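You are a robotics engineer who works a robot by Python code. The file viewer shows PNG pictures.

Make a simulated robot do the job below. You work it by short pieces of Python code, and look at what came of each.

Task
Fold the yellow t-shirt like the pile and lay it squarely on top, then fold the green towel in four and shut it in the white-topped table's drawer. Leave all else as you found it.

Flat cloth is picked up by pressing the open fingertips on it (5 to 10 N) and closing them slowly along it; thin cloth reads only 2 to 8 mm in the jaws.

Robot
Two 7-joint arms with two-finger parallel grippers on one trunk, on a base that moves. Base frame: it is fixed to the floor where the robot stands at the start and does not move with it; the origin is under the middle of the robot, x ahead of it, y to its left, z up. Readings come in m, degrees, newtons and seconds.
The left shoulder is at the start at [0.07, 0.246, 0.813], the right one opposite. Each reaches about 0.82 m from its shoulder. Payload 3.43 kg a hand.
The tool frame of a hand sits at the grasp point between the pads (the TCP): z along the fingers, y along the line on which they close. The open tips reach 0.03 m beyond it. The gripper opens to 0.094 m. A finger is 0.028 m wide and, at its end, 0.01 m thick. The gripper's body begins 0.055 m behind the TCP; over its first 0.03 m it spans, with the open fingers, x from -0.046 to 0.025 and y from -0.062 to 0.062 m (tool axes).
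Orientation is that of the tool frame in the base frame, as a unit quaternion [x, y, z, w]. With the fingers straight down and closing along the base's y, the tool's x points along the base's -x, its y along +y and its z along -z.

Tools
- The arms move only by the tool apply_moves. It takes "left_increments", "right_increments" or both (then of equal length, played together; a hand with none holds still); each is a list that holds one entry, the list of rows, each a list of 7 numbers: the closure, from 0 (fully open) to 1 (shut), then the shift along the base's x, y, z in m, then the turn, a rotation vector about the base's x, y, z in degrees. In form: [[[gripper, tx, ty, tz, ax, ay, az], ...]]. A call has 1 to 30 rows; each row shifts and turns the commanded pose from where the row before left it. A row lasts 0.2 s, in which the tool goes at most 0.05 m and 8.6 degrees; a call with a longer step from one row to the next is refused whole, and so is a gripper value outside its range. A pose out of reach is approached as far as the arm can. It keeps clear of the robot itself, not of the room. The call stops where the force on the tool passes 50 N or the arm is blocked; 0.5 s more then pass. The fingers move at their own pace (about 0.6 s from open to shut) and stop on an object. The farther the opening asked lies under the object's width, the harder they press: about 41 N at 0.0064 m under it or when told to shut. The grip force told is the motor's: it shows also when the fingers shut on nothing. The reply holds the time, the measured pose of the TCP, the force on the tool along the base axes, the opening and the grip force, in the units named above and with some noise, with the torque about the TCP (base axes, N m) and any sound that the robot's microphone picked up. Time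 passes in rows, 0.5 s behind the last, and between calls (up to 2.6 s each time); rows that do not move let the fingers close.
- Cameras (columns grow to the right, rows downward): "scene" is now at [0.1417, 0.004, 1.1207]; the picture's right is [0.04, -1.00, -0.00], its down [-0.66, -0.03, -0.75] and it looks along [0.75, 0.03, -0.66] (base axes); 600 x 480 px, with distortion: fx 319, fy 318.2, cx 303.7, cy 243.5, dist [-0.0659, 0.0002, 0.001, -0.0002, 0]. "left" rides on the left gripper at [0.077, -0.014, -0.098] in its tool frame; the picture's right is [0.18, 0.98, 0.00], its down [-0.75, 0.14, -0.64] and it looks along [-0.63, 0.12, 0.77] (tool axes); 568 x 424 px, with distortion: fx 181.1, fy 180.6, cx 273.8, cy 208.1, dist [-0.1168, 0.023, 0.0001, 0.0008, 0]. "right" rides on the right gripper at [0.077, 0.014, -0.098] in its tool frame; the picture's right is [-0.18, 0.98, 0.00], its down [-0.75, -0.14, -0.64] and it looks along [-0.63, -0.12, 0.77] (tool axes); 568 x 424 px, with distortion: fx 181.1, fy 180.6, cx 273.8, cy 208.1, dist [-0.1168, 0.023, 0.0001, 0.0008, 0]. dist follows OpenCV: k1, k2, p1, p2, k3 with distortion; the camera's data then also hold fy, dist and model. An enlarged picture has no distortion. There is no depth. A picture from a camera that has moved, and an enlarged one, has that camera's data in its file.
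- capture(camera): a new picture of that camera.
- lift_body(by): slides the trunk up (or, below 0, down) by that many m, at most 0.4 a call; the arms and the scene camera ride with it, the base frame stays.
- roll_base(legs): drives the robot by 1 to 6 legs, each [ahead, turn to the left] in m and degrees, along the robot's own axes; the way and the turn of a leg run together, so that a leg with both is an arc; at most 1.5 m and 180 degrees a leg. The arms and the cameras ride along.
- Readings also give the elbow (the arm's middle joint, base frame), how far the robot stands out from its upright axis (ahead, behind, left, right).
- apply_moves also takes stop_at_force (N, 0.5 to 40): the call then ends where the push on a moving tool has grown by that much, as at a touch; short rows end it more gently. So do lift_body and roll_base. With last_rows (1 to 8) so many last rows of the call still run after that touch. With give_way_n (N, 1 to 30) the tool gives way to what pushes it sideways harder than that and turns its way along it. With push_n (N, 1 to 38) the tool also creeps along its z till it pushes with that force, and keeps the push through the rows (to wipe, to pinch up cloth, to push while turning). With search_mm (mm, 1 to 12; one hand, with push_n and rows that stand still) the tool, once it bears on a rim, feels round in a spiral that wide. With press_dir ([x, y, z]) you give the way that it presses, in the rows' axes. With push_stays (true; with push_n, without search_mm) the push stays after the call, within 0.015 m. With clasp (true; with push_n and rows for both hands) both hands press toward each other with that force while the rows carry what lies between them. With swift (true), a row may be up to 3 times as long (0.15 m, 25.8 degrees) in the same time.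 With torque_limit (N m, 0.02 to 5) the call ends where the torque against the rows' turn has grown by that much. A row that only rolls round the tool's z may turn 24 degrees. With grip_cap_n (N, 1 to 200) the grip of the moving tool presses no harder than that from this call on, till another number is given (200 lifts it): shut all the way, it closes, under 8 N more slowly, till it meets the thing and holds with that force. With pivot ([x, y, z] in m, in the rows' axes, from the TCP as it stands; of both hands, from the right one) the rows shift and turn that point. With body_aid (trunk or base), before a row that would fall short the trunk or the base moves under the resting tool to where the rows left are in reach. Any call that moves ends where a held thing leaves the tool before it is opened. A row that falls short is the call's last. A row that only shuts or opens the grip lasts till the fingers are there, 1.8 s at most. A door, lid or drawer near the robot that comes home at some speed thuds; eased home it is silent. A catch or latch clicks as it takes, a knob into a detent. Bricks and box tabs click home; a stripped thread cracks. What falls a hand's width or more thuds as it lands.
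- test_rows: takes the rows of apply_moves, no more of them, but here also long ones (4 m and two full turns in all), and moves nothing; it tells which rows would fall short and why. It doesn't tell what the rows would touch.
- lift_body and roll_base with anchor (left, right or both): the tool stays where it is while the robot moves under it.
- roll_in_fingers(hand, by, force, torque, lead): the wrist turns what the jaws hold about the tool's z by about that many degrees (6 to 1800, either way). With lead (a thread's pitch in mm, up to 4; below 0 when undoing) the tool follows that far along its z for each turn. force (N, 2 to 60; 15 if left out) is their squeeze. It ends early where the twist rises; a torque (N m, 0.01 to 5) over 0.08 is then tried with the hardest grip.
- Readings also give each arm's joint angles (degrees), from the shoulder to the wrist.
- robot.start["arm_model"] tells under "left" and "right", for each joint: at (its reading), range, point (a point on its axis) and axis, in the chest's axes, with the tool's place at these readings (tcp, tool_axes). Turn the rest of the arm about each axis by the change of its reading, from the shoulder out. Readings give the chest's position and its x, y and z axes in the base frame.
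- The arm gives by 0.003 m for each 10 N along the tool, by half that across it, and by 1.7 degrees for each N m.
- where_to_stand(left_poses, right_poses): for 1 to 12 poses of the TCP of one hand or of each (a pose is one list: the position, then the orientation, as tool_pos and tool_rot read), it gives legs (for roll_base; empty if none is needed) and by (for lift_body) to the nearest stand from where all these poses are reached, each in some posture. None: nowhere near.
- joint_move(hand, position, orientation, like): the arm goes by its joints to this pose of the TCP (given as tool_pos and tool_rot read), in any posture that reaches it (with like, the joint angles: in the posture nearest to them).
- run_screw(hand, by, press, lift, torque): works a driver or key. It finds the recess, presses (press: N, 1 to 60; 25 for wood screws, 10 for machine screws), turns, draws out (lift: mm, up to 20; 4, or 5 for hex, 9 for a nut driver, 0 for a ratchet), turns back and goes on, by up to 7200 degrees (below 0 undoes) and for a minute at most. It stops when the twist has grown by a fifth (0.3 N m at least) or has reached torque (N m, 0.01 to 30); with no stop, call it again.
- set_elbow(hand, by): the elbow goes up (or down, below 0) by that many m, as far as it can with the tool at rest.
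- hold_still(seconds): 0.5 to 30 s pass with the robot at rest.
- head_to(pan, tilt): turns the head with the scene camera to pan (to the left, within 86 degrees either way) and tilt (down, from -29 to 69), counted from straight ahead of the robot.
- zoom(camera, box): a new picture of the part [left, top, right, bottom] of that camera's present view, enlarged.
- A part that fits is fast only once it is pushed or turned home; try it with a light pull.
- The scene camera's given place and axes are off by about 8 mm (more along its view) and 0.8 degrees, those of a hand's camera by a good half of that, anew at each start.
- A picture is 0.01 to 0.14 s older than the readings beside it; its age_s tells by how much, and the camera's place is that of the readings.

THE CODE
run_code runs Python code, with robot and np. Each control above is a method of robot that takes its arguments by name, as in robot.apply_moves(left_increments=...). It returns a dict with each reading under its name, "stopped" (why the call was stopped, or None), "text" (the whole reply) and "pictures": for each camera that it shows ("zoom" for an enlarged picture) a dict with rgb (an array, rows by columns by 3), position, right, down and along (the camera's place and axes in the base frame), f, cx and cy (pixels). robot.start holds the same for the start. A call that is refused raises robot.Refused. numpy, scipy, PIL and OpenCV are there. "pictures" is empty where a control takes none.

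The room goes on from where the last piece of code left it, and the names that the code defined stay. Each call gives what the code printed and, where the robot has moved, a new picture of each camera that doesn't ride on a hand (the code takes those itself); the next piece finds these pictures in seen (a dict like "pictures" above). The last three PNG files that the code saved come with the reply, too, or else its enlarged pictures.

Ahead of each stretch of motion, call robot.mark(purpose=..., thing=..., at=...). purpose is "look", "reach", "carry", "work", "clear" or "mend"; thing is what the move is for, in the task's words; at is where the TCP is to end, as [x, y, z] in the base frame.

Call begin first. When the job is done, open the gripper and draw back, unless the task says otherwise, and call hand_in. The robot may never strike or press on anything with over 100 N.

Request:
begin()

```text
The code runs in /workdir/runs/start0.
time: 0.0
left_tool_pos: [0.5534, 0.1965, 0.8777]
left_tool_rot: [-0.001, 1.0, -0.001, 0.0]
left_wrist_force: [0.0, 0.0, 0.0]
left_wrist_torque: [0.0, 0.0, 0.0]
left_grip_width: 0.094
left_grip_force: 0.0
left_joint angles: [154.5, 1.1, 9.9, 70.1, 26.8, -102.4, 40.9]
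left_elbow: [0.221, 0.247, 1.062]
right_tool_pos: [0.3731, -0.1996, 0.8105]
right_tool_rot: [-0.002, 1.0, 0.001, 0.003]
right_wrist_force: [0.0, 0.0, 0.0]
right_wrist_torque: [0.0, 0.0, 0.0]
right_grip_width: 0.094
right_grip_force: 0.1
right_joint angles: [151.7, 54.9, 56.7, 122.3, -16.6, -110.7, 93.2]
right_elbow: [0.173, -0.469, 0.97]
trunk travel left (down, up): [-0.393, 0.447]
robot x, y, heading: [0.0006, -0.0014, -0.0]
stands out: [0.61, 0.27, 0.31, 0.54]
chest position: [0.0001, -0.0001, 0.8192]
chest axes: [[1.0, 0.0, -0.0001], [0.0, 1.0, 0.0001], [0.0001, -0.0001, 1.0]]
head pan, tilt: [2.5, 41.6]
at 0 s; pictures: scene
```

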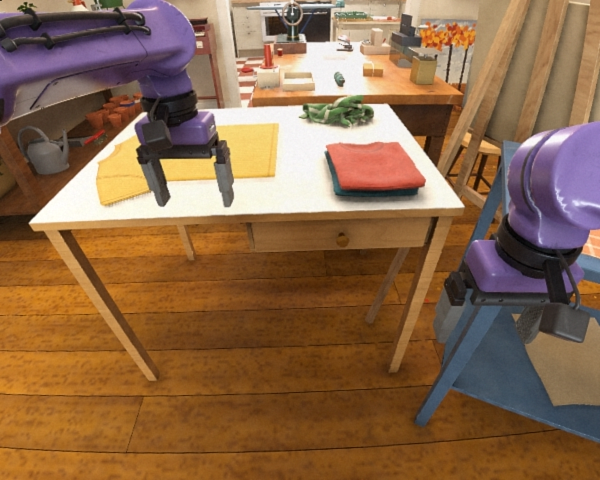

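```python
from PIL import Image
import json
print(robot.start.keys())
print(robot.start['arm_model'])
p=robot.start['pictures']['scene']
print({k:v for k,v in p.items() if k!='rgb'})
def save(pic,name,scale=1):
    im=Image.fromarray(pic['rgb'])
    if scale!=1: im=im.resize((int(im.width*scale),int(im.height*scale)),Image.LANCZOS)
    im.save(name)
z=robot.zoom(camera='scene',box=[70,90,290,240]); save(z['pictures']['zoom'],'z1.png'); print(z['text'])
z=robot.zoom(camera='scene',box=[280,80,480,260]); save(z['pictures']['zoom'],'z2.png')
l=robot.capture(camera='left'); save(l['pictures']['left'],'l.png',2)
```

```text
dict_keys(['stopped', 'text', 'time', 'left_tool_pos', 'left_tool_rot', 'left_wrist_force', 'left_wrist_torque', 'left_grip_width', 'left_grip_force', 'left_joint angles', 'left_elbow', 'right_tool_pos', 'right_tool_rot', 'right_wrist_force', 'right_wrist_torque', 'right_grip_width', 'right_grip_force', 'right_joint angles', 'right_elbow', 'trunk travel left (down, up)', 'robot x, y, heading', 'stands out', 'chest position', 'chest axes', 'head pan, tilt', 'pictures', 'arm_model'])
{'left': {'at': [154.51, 1.09, 9.9, 70.1, 26.77, -102.35, 40.93], 'range': [[-66.0, 170.0], [-23.0, 147.0], [-147.0, 147.0], [2.0, 144.0], [-164.0, 164.0], [-164.0, 164.0], [-172.0, 172.0]], 'point': [[0.0699, 0.1771, -0.0059], [0.0699, 0.2463, -0.0059], [0.1073, 0.248, 0.0725], [0.2209, 0.2468, 0.2429], [0.3292, 0.2324, 0.2628], [0.553, 0.1971, 0.2427], [0.553, 0.197, 0.1877]], 'axis': [[0.0, -1.0, 0.0001], [-0.9027, 0.0, 0.4303], [-0.4302, -0.0191, -0.9025], [0.1471, 0.9849, -0.0909], [-0.9839, 0.1551, 0.0885], [-0.5664, -0.6541, 0.5015], [-0.0009, 0.0027, 1.0]], 'slides': [False, False, False, False, False, False, False], 'tcp': [0.5531, 0.1966, 0.0527], 'tool_axes': [[-1.0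, -0.0021, -0.0009], [-0.0021, 1.0, -0.0027], [0.0009, -0.0027, -1.0]]}, 'right': {'at': [151.74, 54.92, 56.71, 122.27, -16.6, -110.75, 93.19], 'range': [[-66.0, 170.0], [-23.0, 147.0], [-147.0, 147.0], [2.0, 144.0], [-164.0, 164.0], [-164.0, 164.0], [-172.0, 172.0]], 'point': [[0.0699, -0.177, -0.0059], [0.0699, -0.2462, -0.0059], [0.0935, -0.3173, 0.0381], [0.1726, -0.4689, 0.1509], [0.2497, -0.3916, 0.1711], [0.3719, -0.1998, 0.1755], [0.3722, -0.1997, 0.1205]], 'axis': [[0.0, -1.0, 0.0001], [0.8809, 0.0, -0.4733], [0.272, -0.8183, 0.5064], [-0.5238, 0.3155, 0.7912], [0.5373, 0.8432, 0.0195], [0.8669, 0.0522, -0.4957], [0.0051, 0.0015, -1.0]], 'slides': [False, False, False, False, False, False, False], 'tcp': [0.3729, -0.1995, -0.0145], 'tool_axes': [[-1.0, -0.0039, -0.0051], [-0.0039, 1.0, 0.0015], [0.0051, 0.0015, -1.0]]}}
{'position': array([0.1417, 0.004 , 1.1207]), 'right': array([ 4.42e-02, -9.99e-01, -1.00e-04]), 'down': array([-0.6639, -0.0293, -0.7472]), 'along': array([ 0.7465,  0.0331, -0.6646]), 'f': 319.0, 'cx': 303.7, 'cy': 243.5, 'fy': 318.2, 'dist': array([-0.0659,  0.0002,  0.001 , -0.0002,  0.    ]), 'model': 'radial', 'age_s': 0.029}
2.56 times; it has an f, cx and cy of its own
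at 0 s; pictures: z1.png, z2.png, l.png
```

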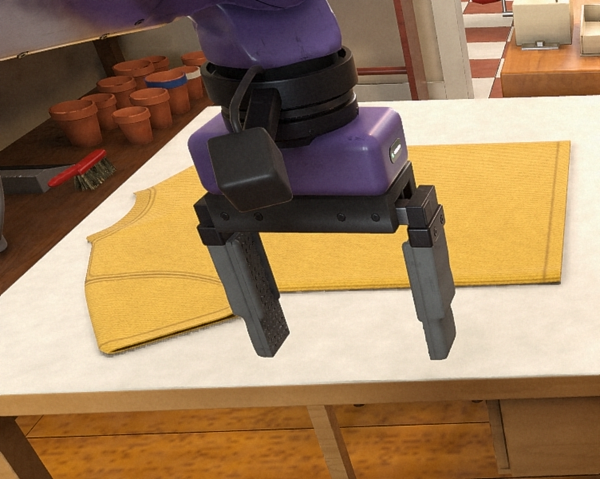

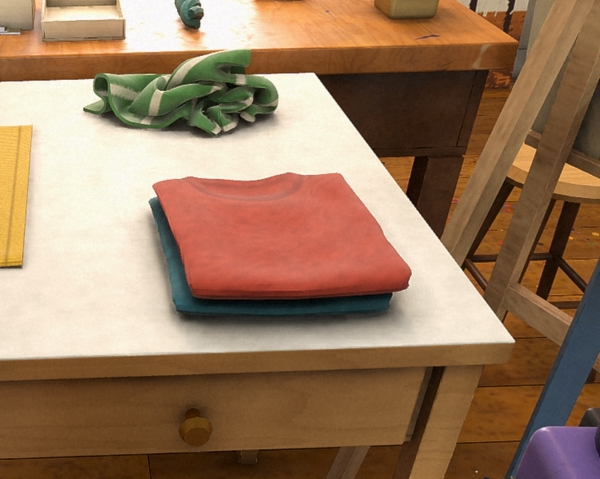

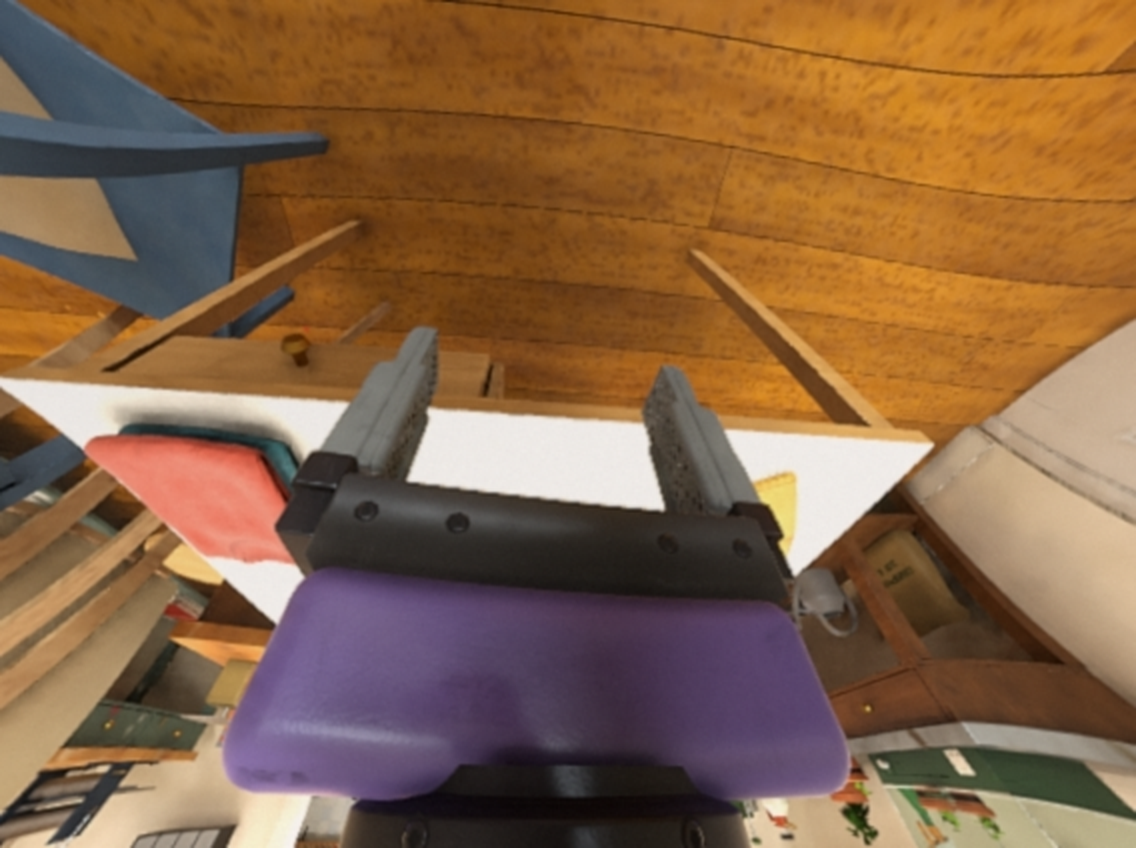

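```python
import cv2
from scipy.spatial.transform import Rotation as Rot
np.set_printoptions(precision=4,suppress=True)
def Kd(p):
    K=np.array([[p['f'],0,p['cx']],[0,p.get('fy',p['f']),p['cy']],[0,0,1.]])
    d=np.array(p.get('dist',np.zeros(5)),float) if p.get('dist',None) is not None else np.zeros(5)
    return K,d
def axes(p):
    return np.array([p['right'],p['down'],p['along']],float).T
def ray(p,u,v):
    K,d=Kd(p)
    n=cv2.undistortPointsIter(np.array([[[u,v]]],float),K,d,None,None,(3,100,1e-9))[0,0]
    r=axes(p)@np.array([n[0],n[1],1.]); return np.array(p['position'],float),r/np.linalg.norm(r)
def onz(p,u,v,z):
    o,r=ray(p,u,v); return o+r*(z-o[2])/r[2]
def proj(p,P):
    K,d=Kd(p); P=np.atleast_2d(np.array(P,float))
    c=(P-np.array(p['position']))@axes(p)
    return cv2.projectPoints(c,np.zeros(3),np.zeros(3),K,d)[0][:,0]
def tri(obs):
    A=np.zeros((3,3));b=np.zeros(3);rs=[]
    for p,u,v in obs:
        o,r=ray(p,u,v);M=np.eye(3)-np.outer(r,r);A+=M;b+=M@o;rs.append((o,M))
    X=np.linalg.solve(A,b); return X,[float(np.linalg.norm(M@(X-o))) for o,M in rs]
S0=robot.capture(camera='scene')['pictures']['scene']
L0=l['pictures']['left']
R0=robot.capture(camera='right')['pictures']['right']
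save(S0,'s.png',2); save(R0,'r.png',2)
print(tri([(S0,30,222),(L0,466,221.5)]))
print(tri([(S0,464,208),(L0,0,188)]))
print(tri([(S0,342,240),(L0,147,172)]))
print(onz(S0,153,380,0),onz(S0,394,373,0), onz(L0,346,125,0),onz(L0,179,111,0))
z=robot.zoom(camera='scene',box=[320,125,440,215]); save(z['pictures']['zoom'],'z2.png')
```

```text
(array([0.6321, 0.6169, 0.7312]), [0.006882060705040798, 0.0068820607050407035])
(array([ 0.7495, -0.3377,  0.7054]), [0.0013456435072396957, 0.0013456435072394441])
(array([ 0.7046, -0.0608,  0.6357]), [0.0014819327752842995, 0.001481932775284307])
[0.6295 0.5738 0.    ] [ 0.6998 -0.3027  0.    ] [0.6508 0.5971 0.    ] [ 0.736  -0.2617  0.    ]
at 0 s; pictures: s.png, r.png, z2.png
```

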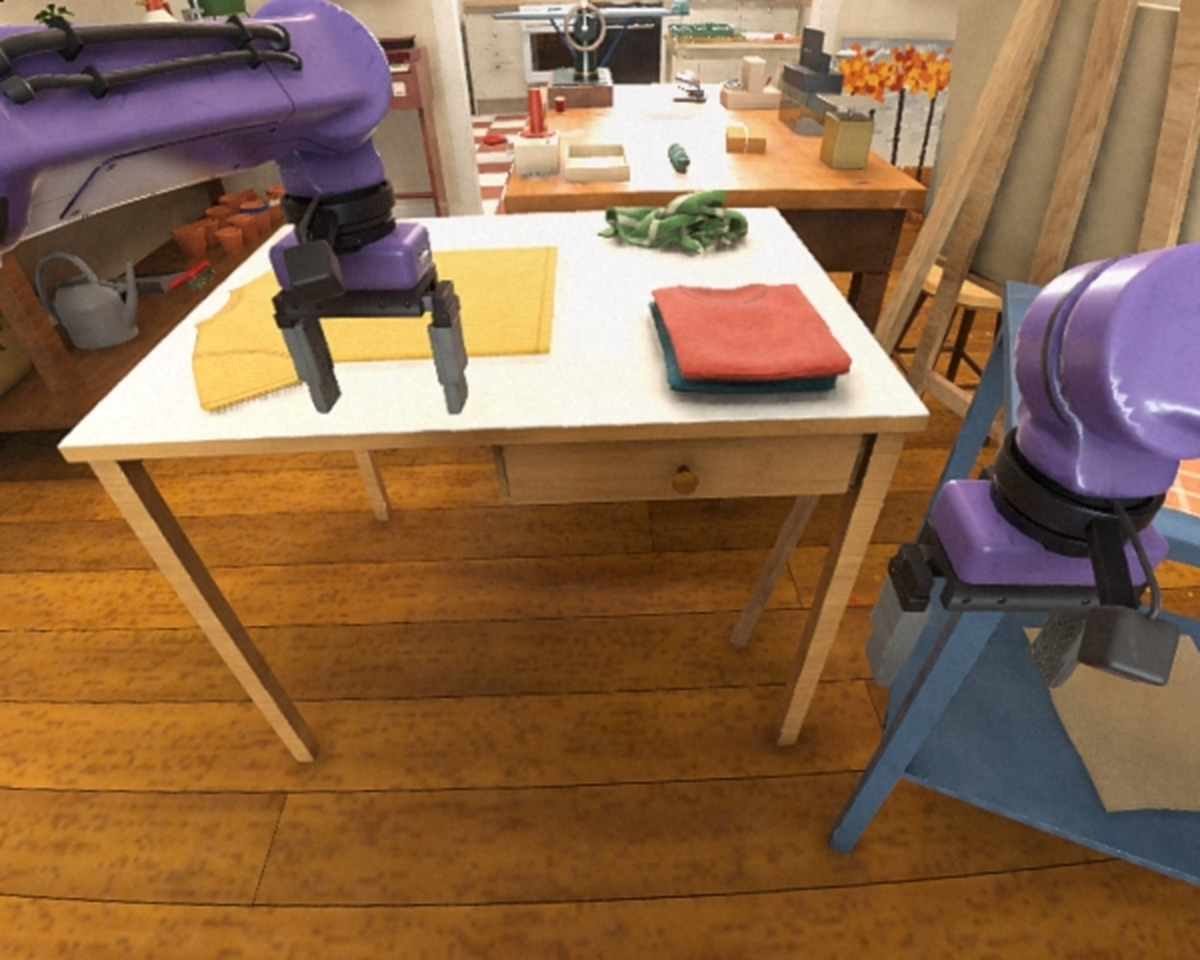

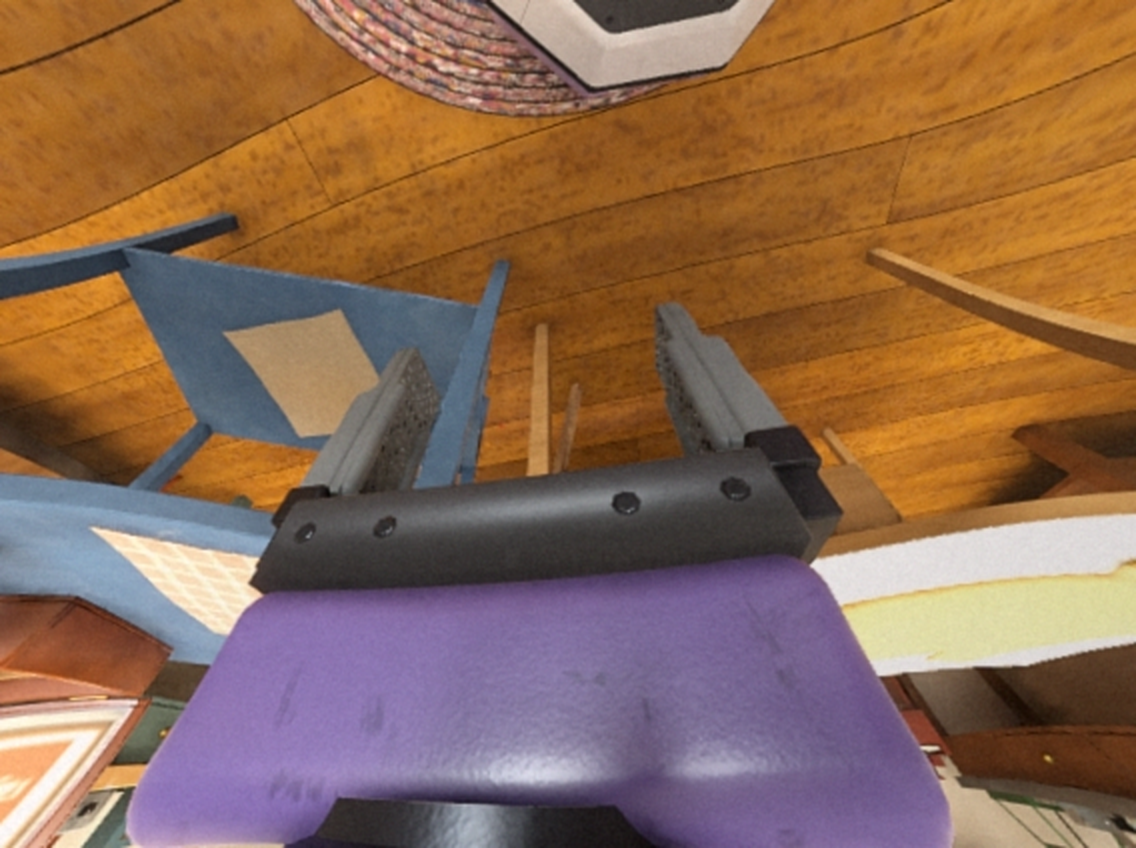

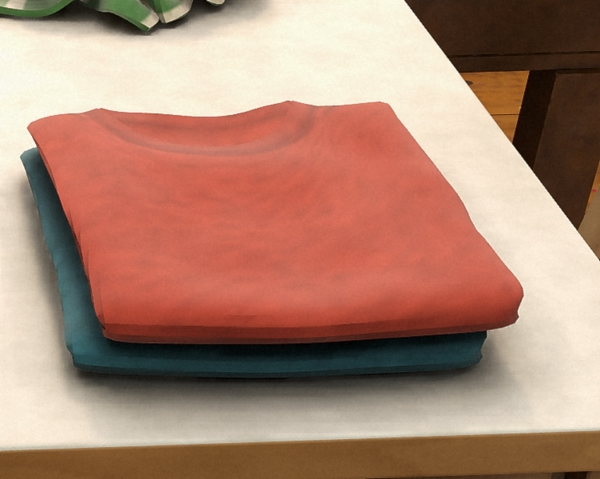

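```python
def topview(p,z,xr,yr,res=0.001,name='top.png',grid=0.05,pts=None):
    xs=np.arange(xr[1],xr[0],-res); ys=np.arange(yr[1],yr[0],-res)
    X,Y=np.meshgrid(xs,ys,indexing='ij')
    P=np.stack([X,Y,np.full_like(X,z)],-1).reshape(-1,3)
    c=(P-np.array(p['position']))@axes(p)
    K,d=Kd(p)
    ok=c[:,2]>0.02
    x=c[:,0]/np.maximum(c[:,2],0.02);y=c[:,1]/np.maximum(c[:,2],0.02);r2=x*x+y*y
    ok&=r2<5
    k=1+d[0]*r2+d[1]*r2**2+d[4]*r2**3
    u=K[0,0]*(x*k+2*d[2]*x*y+d[3]*(r2+2*x*x))+K[0,2]; v=K[1,1]*(y*k+d[2]*(r2+2*y*y)+2*d[3]*x*y)+K[1,2]
    u[~ok]=-10
    im=cv2.remap(np.ascontiguousarray(p['rgb']),u.reshape(X.shape).astype(np.float32),v.reshape(X.shape).astype(np.float32),cv2.INTER_CUBIC)
    if name is None: return im
    return annotate(im,xr,yr,res,name,grid,pts)
def annotate(im,xr,yr,res,name,grid=0.05,pts=None):
    im=im.copy()
    if grid:
        ov=im.copy()
        for x in np.arange(np.ceil(xr[0]/grid)*grid,xr[1],grid):
            r=int(round((xr[1]-x)/res)); cv2.line(ov,(0,r),(im.shape[1],r),(0,0,255),1)
        for y in np.arange(np.ceil(yr[0]/grid)*grid,yr[1],grid):
            r=int(round((yr[1]-y)/res)); cv2.line(ov,(r,0),(r,im.shape[0]),(0,0,255),1)
        im=cv2.addWeighted(im,0.75,ov,0.25,0)
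        for x in np.arange(np.ceil(xr[0]/grid)*grid,xr[1],grid):
            r=int(round((xr[1]-x)/res)); cv2.putText(im,'%.2f'%x,(2,r-2),0,0.4,(0,0,200),1,cv2.LINE_AA)
        for y in np.arange(np.ceil(yr[0]/grid)*grid,yr[1],grid):
            r=int(round((yr[1]-y)/res)); cv2.putText(im,'%.2f'%y,(r+2,12),0,0.4,(0,0,200),1,cv2.LINE_AA)
    if pts is not None:
        for q in pts: cv2.circle(im,(int(round((yr[1]-q[1])/res)),int(round((xr[1]-q[0])/res))),4,(255,0,255),1)
    Image.fromarray(im).save(name); return im
def mosaic(boxes,z,xr,yr,res=0.001,name='top.png',grid=0.05,pts=None):
    base=topview(robot.capture(camera='scene')['pictures']['scene'],z,xr,yr,res,None)
    for b in boxes:
        zz=robot.zoom(camera='scene',box=b)['pictures']['zoom']
        im=topview(zz,z,xr,yr,res,None)
        w=dict(zz); w['rgb']=np.full_like(zz['rgb'],255)
        m=topview(w,z,xr,yr,res,None)[...,0]>254
        m=cv2.erode(m.astype(np.uint8),np.ones((5,5)))>0
        base[m]=im[m]
    return annotate(base,xr,yr,res,name,grid,pts)
_=mosaic([[20,90,220,250],[150,90,350,250],[290,80,490,240]],0.72,(0.55,1.4),(-0.45,0.75))
```

```text
at 0 s; pictures: top.png
```

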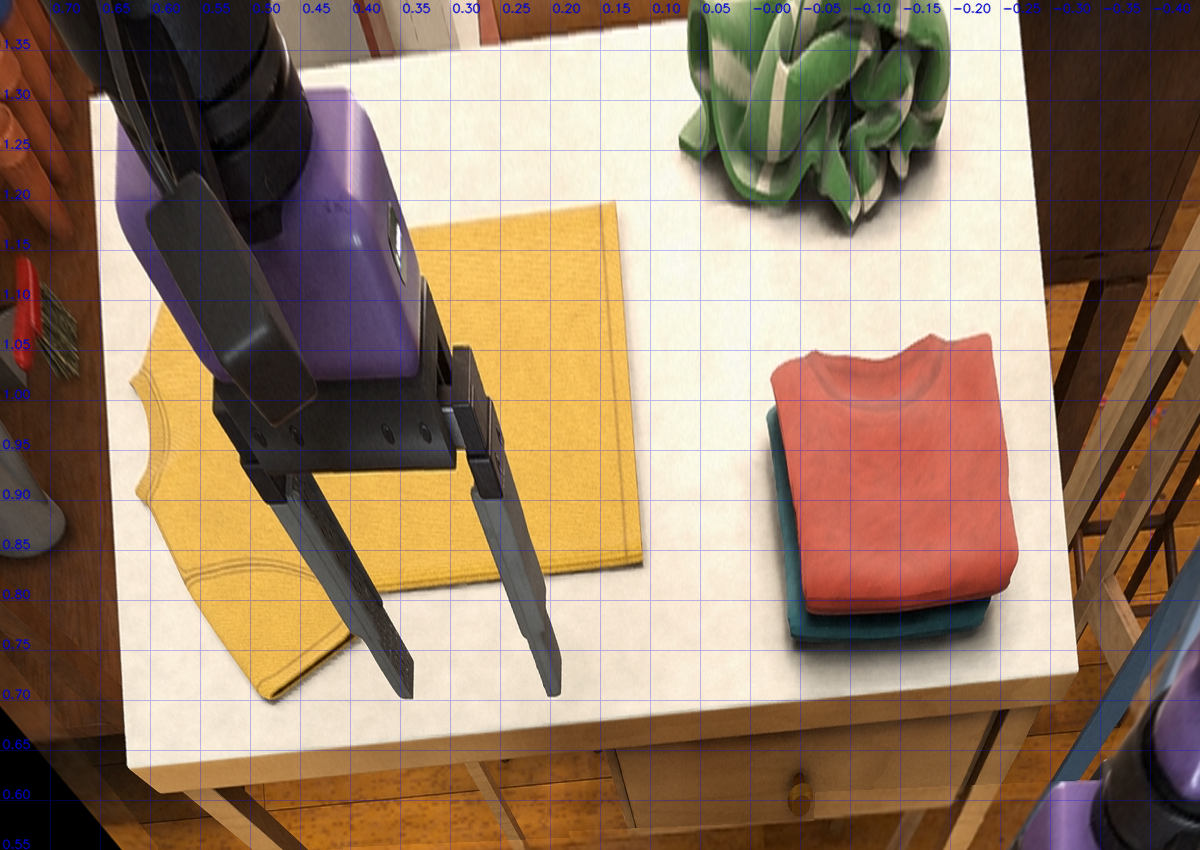

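```python
print('blue leg',onz(S0,421,424,0),onz(R0,251,131,0),onz(R0,116,110,0))
print('table legs',onz(R0,271,163,0),onz(R0,436,128,0),onz(S0,191,259,0),onz(S0,370,322,0))
for z_ in (0.03,0.1,0.2,0.3): print(z_,onz(R0,295,46,z_),onz(R0,362,34,z_),onz(R0,245,0,z_),onz(R0,387,0,z_))
z=robot.zoom(camera='scene',box=[80,125,170,210]); save(z['pictures']['zoom'],'z1.png',1.5)
z=robot.zoom(camera='scene',box=[290,80,390,140]); save(z['pictures']['zoom'],'z2.png',1.5)
z=robot.zoom(camera='right',box=[180,0,440,140]); save(z['pictures']['zoom'],'z3.png',1.5)
```

```text
blue leg [ 0.5232 -0.3655 -0.    ] [ 0.5431 -0.341   0.    ] [ 0.2922 -0.9654  0.    ]
table legs [ 0.732  -0.2773  0.    ] [0.669  0.6078 0.    ] [1.2577 0.6234 0.    ] [ 0.9208 -0.2375  0.    ]
0.03 [ 0.2434 -0.0904  0.03  ] [0.2427 0.1646 0.03  ] [ 0.0801 -0.2442  0.03  ] [0.1639 0.2421 0.03  ]
0.1 [ 0.2476 -0.0979  0.1   ] [0.2469 0.1367 0.1   ] [ 0.0974 -0.2395  0.1   ] [0.1745 0.2081 0.1   ]
0.2 [ 0.2537 -0.1087  0.2   ] [0.2531 0.0969 0.2   ] [ 0.122  -0.2328  0.2   ] [0.1895 0.1595 0.2   ]
0.3 [ 0.2597 -0.1195  0.3   ] [0.2592 0.0571 0.3   ] [ 0.1466 -0.2261  0.3   ] [0.2046 0.1109 0.3   ]
at 0 s; pictures: z1.png, z2.png, z3.png
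```

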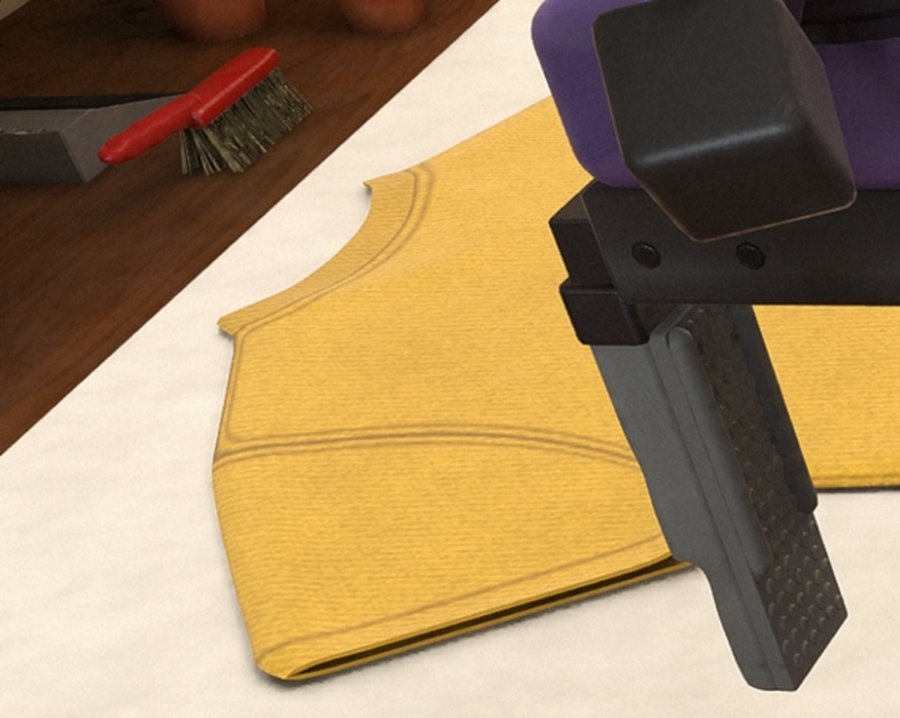

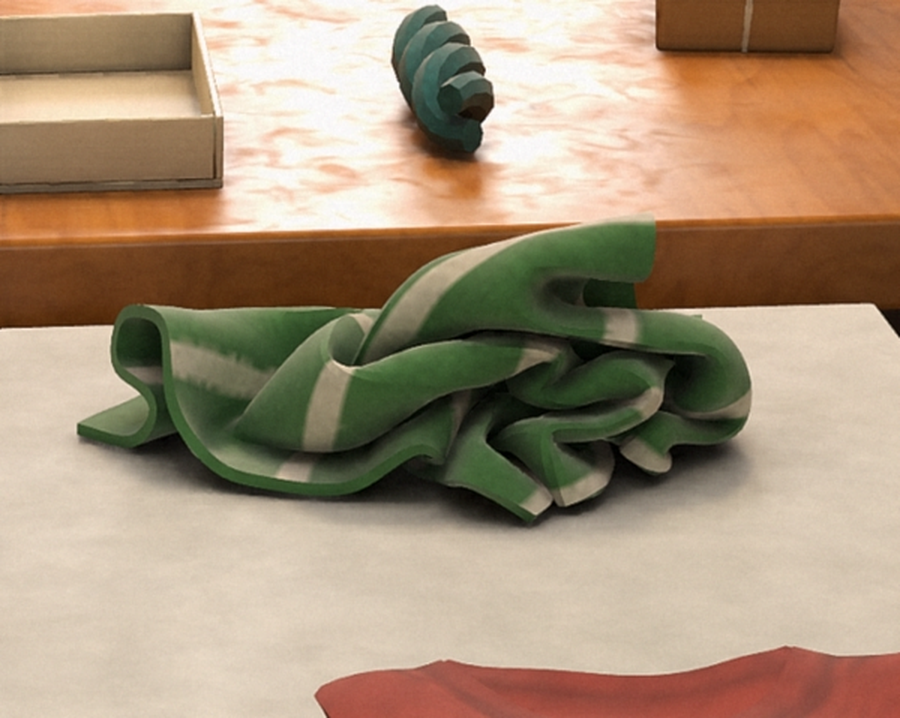

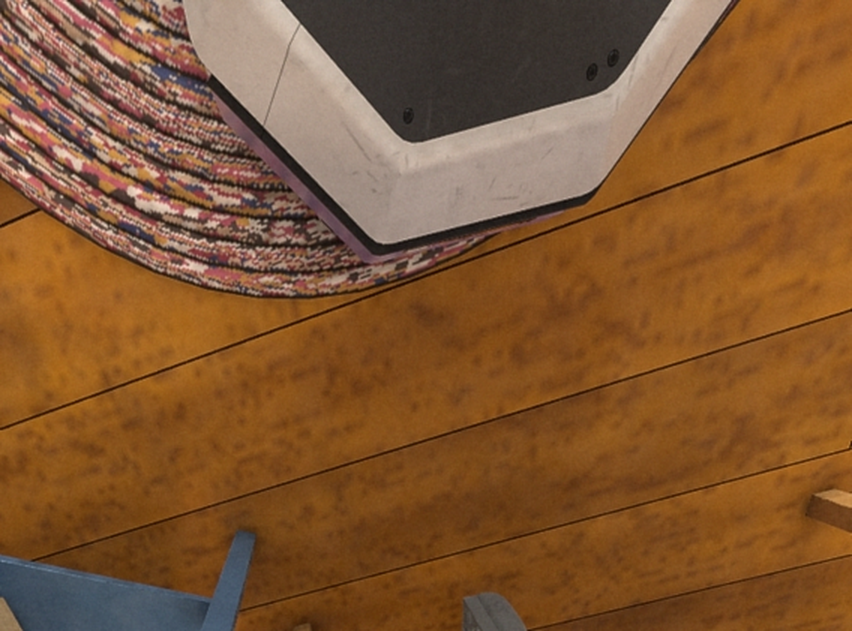

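```python
a=topview(L0,0.0,(-0.3,1.8),(-1.2,1.8),0.003,'f1.png',0.25)
a=topview(S0,0.0,(-0.3,1.8),(-1.2,1.8),0.003,'f2.png',0.25)
```

```text
at 0 s; pictures: f1.png, f2.png
```

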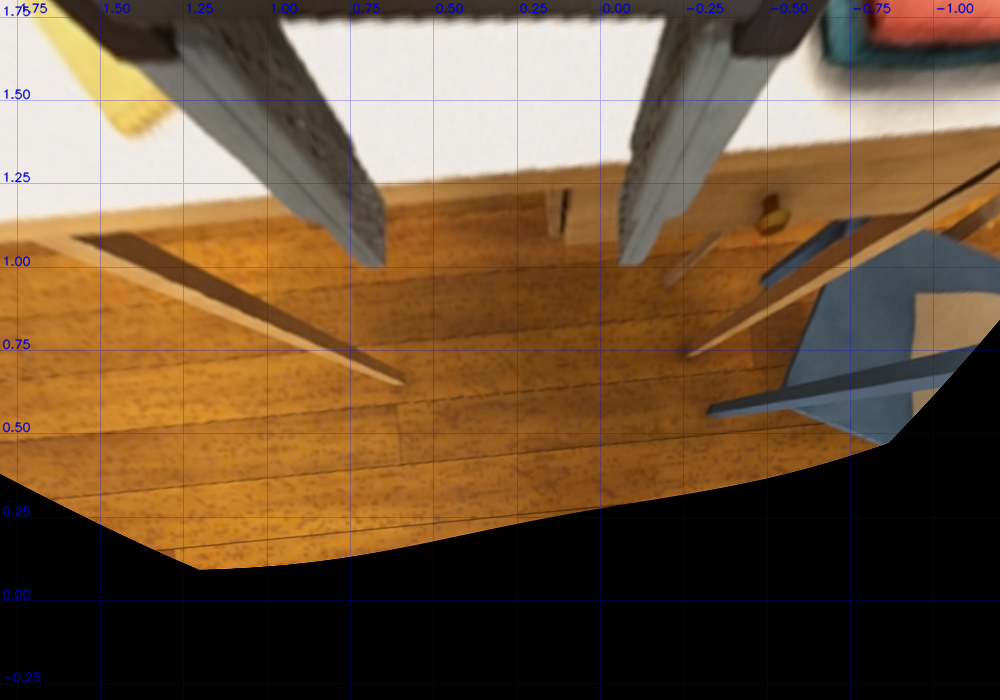

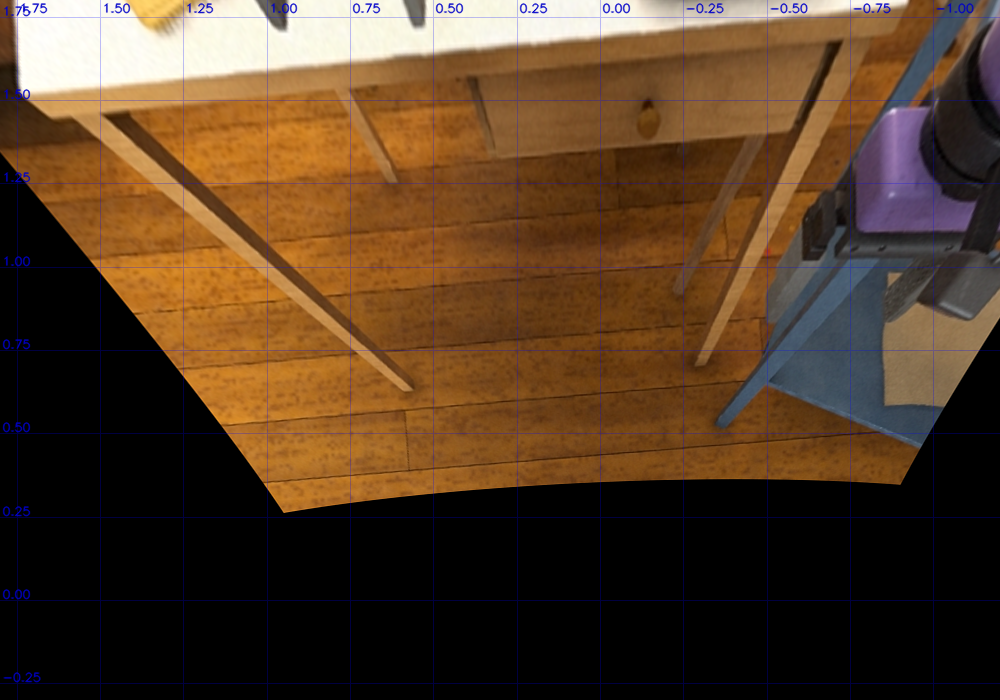

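```python
robot.mark(purpose='reach',thing='yellow t-shirt',at=[0.553,0.197,1.148])
r=robot.lift_body(by=0.27); print(r['text'])
r=robot.head_to(pan=2.5,tilt=62); print(r['text'])
S1=robot.capture(camera='scene')['pictures']['scene']; save(S1,'s.png',2)
print(S1['position'])
L1=robot.capture(camera='left')['pictures']['left']; save(L1,'l.png',2)
R1=robot.capture(camera='right')['pictures']['right']; save(R1,'r.png',2)
```

```text
time: 3.8
left_tool_pos: [0.5536, 0.1967, 1.1473]
left_tool_rot: [-0.001, 1.0, -0.001, 0.0]
left_wrist_force: [0.0, 0.4, -0.3]
left_wrist_torque: [-0.06, -0.01, 0.0]
left_grip_width: 0.094
left_grip_force: 0.0
left_joint angles: [154.4, 1.0, 9.7, 70.2, 26.8, -102.1, 40.7]
left_elbow: [0.221, 0.246, 1.333]
right_tool_pos: [0.3733, -0.2, 1.0797]
right_tool_rot: [-0.002, 1.0, 0.001, 0.003]
right_wrist_force: [0.4, 0.5, -0.6]
right_wrist_torque: [-0.08, 0.07, -0.04]
right_grip_width: 0.094
right_grip_force: 0.0
right_joint angles: [151.8, 55.0, 56.4, 122.4, -16.9, -110.4, 92.9]
right_elbow: [0.173, -0.469, 1.241]
trunk travel left (down, up): [-0.663, 0.177]
robot x, y, heading: [0.0006, -0.0014, -0.0]
stands out: [0.61, 0.27, 0.31, 0.54]
chest position: [0.0, -0.0001, 1.09]
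chest axes: [[1.0, 0.0, 0.0], [0.0, 1.0, 0.0001], [0.0, -0.0001, 1.0]]
head pan, tilt: [2.5, 41.6]
time: 5.0
left_tool_pos: [0.5532, 0.1965, 1.1473]
left_tool_rot: [-0.001, 1.0, -0.001, 0.0]
left_wrist_force: [0.0, 0.8, -0.3]
left_wrist_torque: [-0.1, -0.01, 0.01]
left_grip_width: 0.094
left_grip_force: 0.1
left_joint angles: [154.6, 1.0, 9.8, 70.3, 26.8, -102.1, 40.7]
left_elbow: [0.221, 0.246, 1.333]
right_tool_pos: [0.3735, -0.1999, 1.0803]
right_tool_rot: [-0.002, 1.0, 0.001, 0.003]
right_wrist_force: [0.2, 0.1, -0.4]
right_wrist_torque: [-0.03, 0.03, -0.04]
right_grip_width: 0.094
right_grip_force: 0.0
right_joint angles: [151.8, 54.9, 56.5, 122.3, -16.7, -110.5, 93.0]
right_elbow: [0.173, -0.469, 1.241]
trunk travel left (down, up): [-0.663, 0.177]
robot x, y, heading: [0.0006, -0.0014, -0.0]
stands out: [0.61, 0.27, 0.31, 0.54]
chest position: [0.0002, -0.0001, 1.0897]
chest axes: [[1.0, 0.0, -0.0002], [0.0, 1.0, 0.0001], [0.0002, -0.0001, 1.0]]
head pan, tilt: [2.5, 61.9]
[0.1194 0.003  1.3624]
at 5 s; pictures: scene, s.png, l.png, r.png
```

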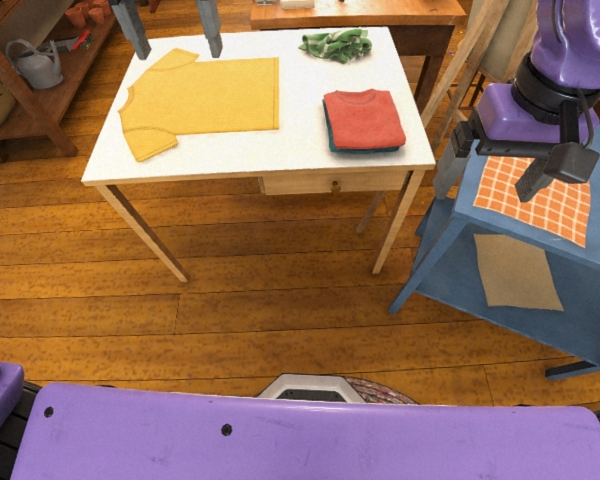

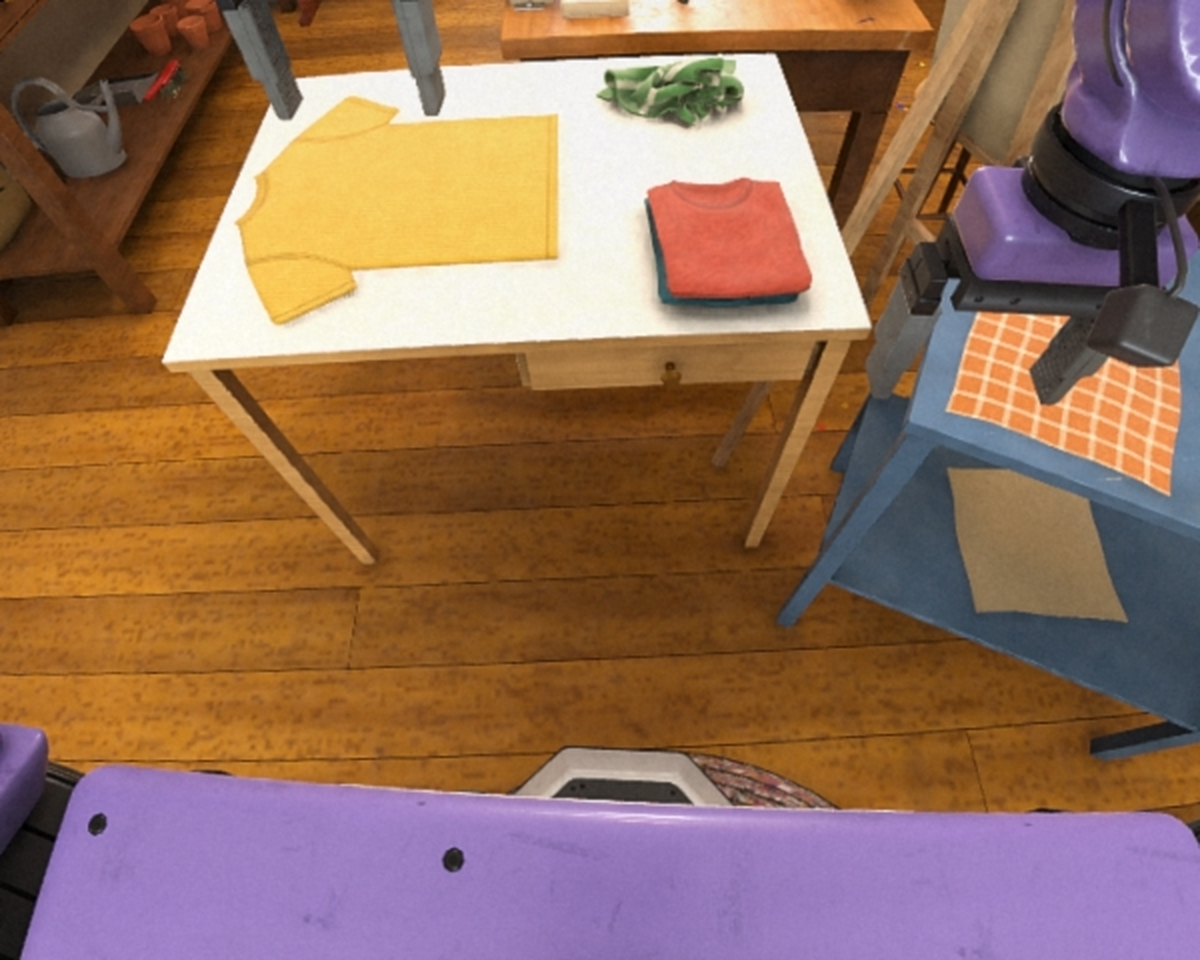

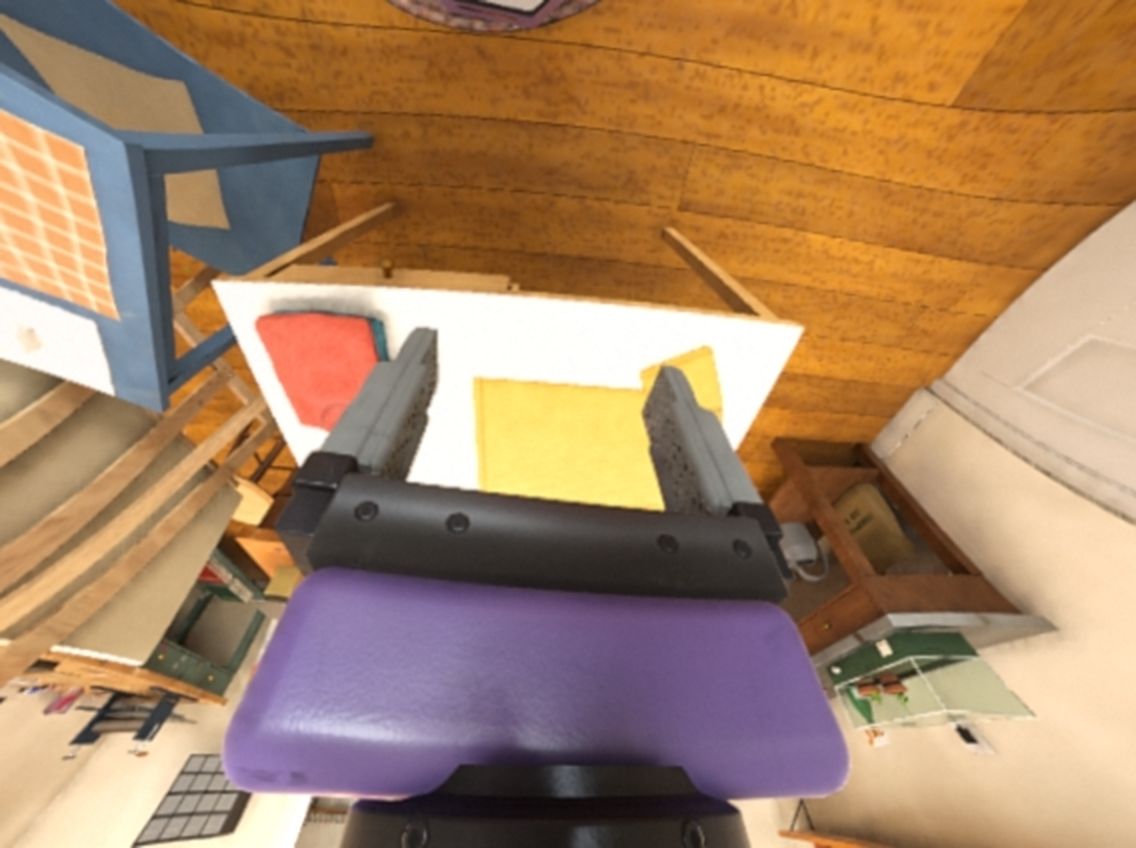

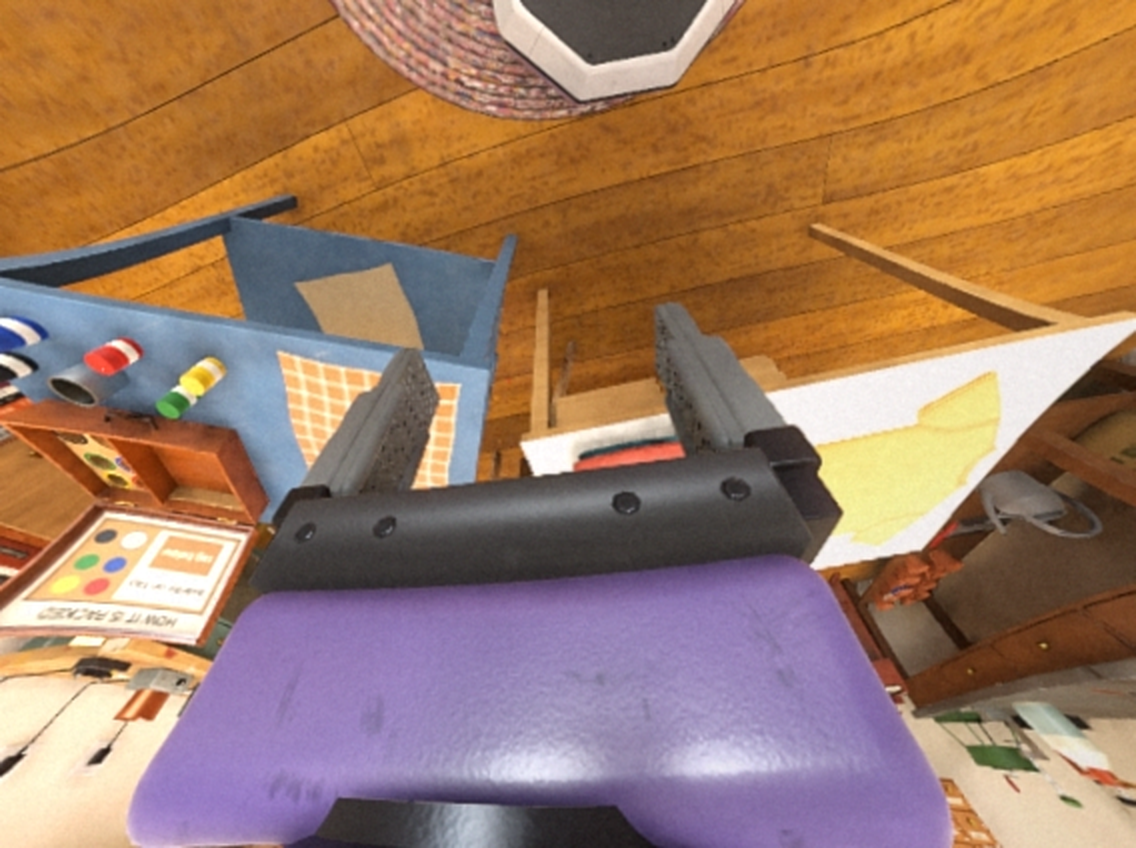

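```python
print(tri([(S0,30,222),(S1,82,180),(L1,402,163.5)]))
print(tri([(S0,464,208),(S1,435,164),(L1,106,140.5),(R1,260.5,220.5)]))
print(tri([(S0,275,176),(S1,278.5,129),(L1,237,189)]))
print(tri([(S0,103,205),(S1,138,162),(L1,355,172.5),(R1,498,186)]))
print(tri([(S0,342,240),(S1,335.5,188),(L1,193.5,132.5)]))
print('blue corner',tri([(S1,453,211),(L1,62,69),(R1,245,184)]))
Z1=[robot.zoom(camera='scene',box=b)['pictures']['zoom'] for b in ([100,25,300,185],[290,20,450,200])]
_=mosaic([[70,25,270,185],[200,25,400,185],[290,20,450,200]],0.72,(0.55,1.45),(-0.45,0.75))
```

```text
(array([0.6416, 0.6354, 0.7128]), [0.00481409590783047, 0.008823352994861571, 0.01037747293322112])
(array([ 0.7333, -0.3217,  0.7122]), [0.00736129599281942, 0.0081748771875477, 0.005898372109979427, 0.009417570972113834])
(array([0.8574, 0.1124, 0.7043]), [0.006928013473507739, 0.00725020823333888, 0.005568571186933236])
(array([0.6953, 0.482 , 0.7335]), [0.009331230947828693, 0.012502397197268863, 0.008047113771524313, 0.013732220033697876])
(array([ 0.7057, -0.0603,  0.6252]), [0.005965851731599981, 0.006621570955478997, 0.0041706972864308045])
blue corner (array([ 0.549 , -0.3187,  0.7526]), [0.008310648139413472, 0.0024174333168897723, 0.007077701204938577])
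at 5 s; pictures: top.png
```

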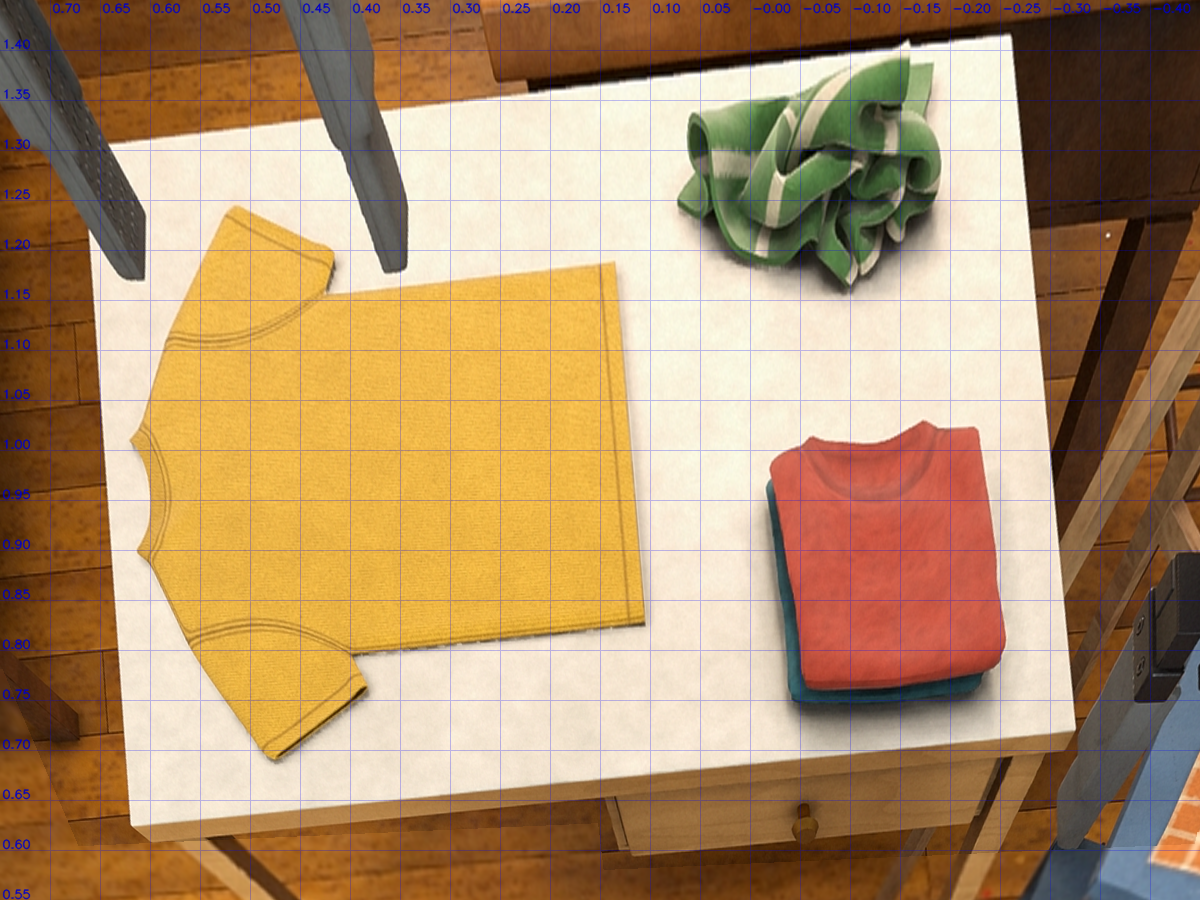

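```python
from scipy.optimize import least_squares
def arc(pose,l,t):
    x,y,h=pose; t=np.radians(t); h0=np.radians(h)
    c=l*np.sinc(t/2/np.pi)
    return np.array([x+c*np.cos(h0+t/2),y+c*np.sin(h0+t/2),h+np.degrees(t)])
def scurve(p0,p1):
    f=lambda q:(arc(arc(p0,q[0],q[1]),q[0],p1[2]-p0[2]-q[1])-p1)[:2]
    q=least_squares(f,[0.3,30]).x
    return [[float(q[0]),float(q[1])],[float(q[0]),float(p1[2]-p0[2]-q[1])]]
legs=scurve(np.array([0.0006,-0.0014,0]),np.array([0.465,0.29,5.6])); print(legs)
robot.mark(purpose='reach',thing='yellow t-shirt',at=[0.996,0.54,1.147])
r=robot.roll_base(legs=legs); print(r['text'])
S2=robot.capture(camera='scene')['pictures']['scene']; save(S2,'s.png',2)
L2=robot.capture(camera='left')['pictures']['left']; save(L2,'l.png',2)
R2=robot.capture(camera='right')['pictures']['right']; save(R2,'r.png',2)
```

```text
[[0.28656339391884056, 61.402720542326435], [0.28656339391884056, -55.80272054232643]]
time: 11.2
left_tool_pos: [0.9893, 0.5464, 1.1471]
left_tool_rot: [-0.055, 0.998, -0.002, 0.001]
left_wrist_force: [-0.1, 0.3, 0.1]
left_wrist_torque: [-0.04, -0.03, 0.01]
left_grip_width: 0.094
left_grip_force: 0.1
left_joint angles: [154.6, 1.0, 9.8, 69.4, 27.3, -103.4, 41.3]
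left_elbow: [0.654, 0.56, 1.333]
right_tool_pos: [0.8523, 0.1329, 1.0797]
right_tool_rot: [-0.056, 0.998, 0.001, 0.003]
right_wrist_force: [0.1, 0.0, 0.2]
right_wrist_torque: [-0.01, 0.02, -0.02]
right_grip_width: 0.094
right_grip_force: 0.0
right_joint angles: [152.6, 54.6, 56.4, 121.9, -15.7, -111.2, 93.1]
right_elbow: [0.681, -0.156, 1.243]
trunk travel left (down, up): [-0.664, 0.176]
robot x, y, heading: [0.4607, 0.2928, 6.3]
stands out: [0.61, 0.27, 0.31, 0.54]
chest position: [0.4606, 0.2915, 1.0837]
chest axes: [[0.9943, 0.1068, 0.0005], [-0.1068, 0.9943, -0.0001], [-0.0005, 0.0001, 1.0]]
head pan, tilt: [2.5, 61.9]
at 11 s; pictures: scene, s.png, l.png, r.png
```

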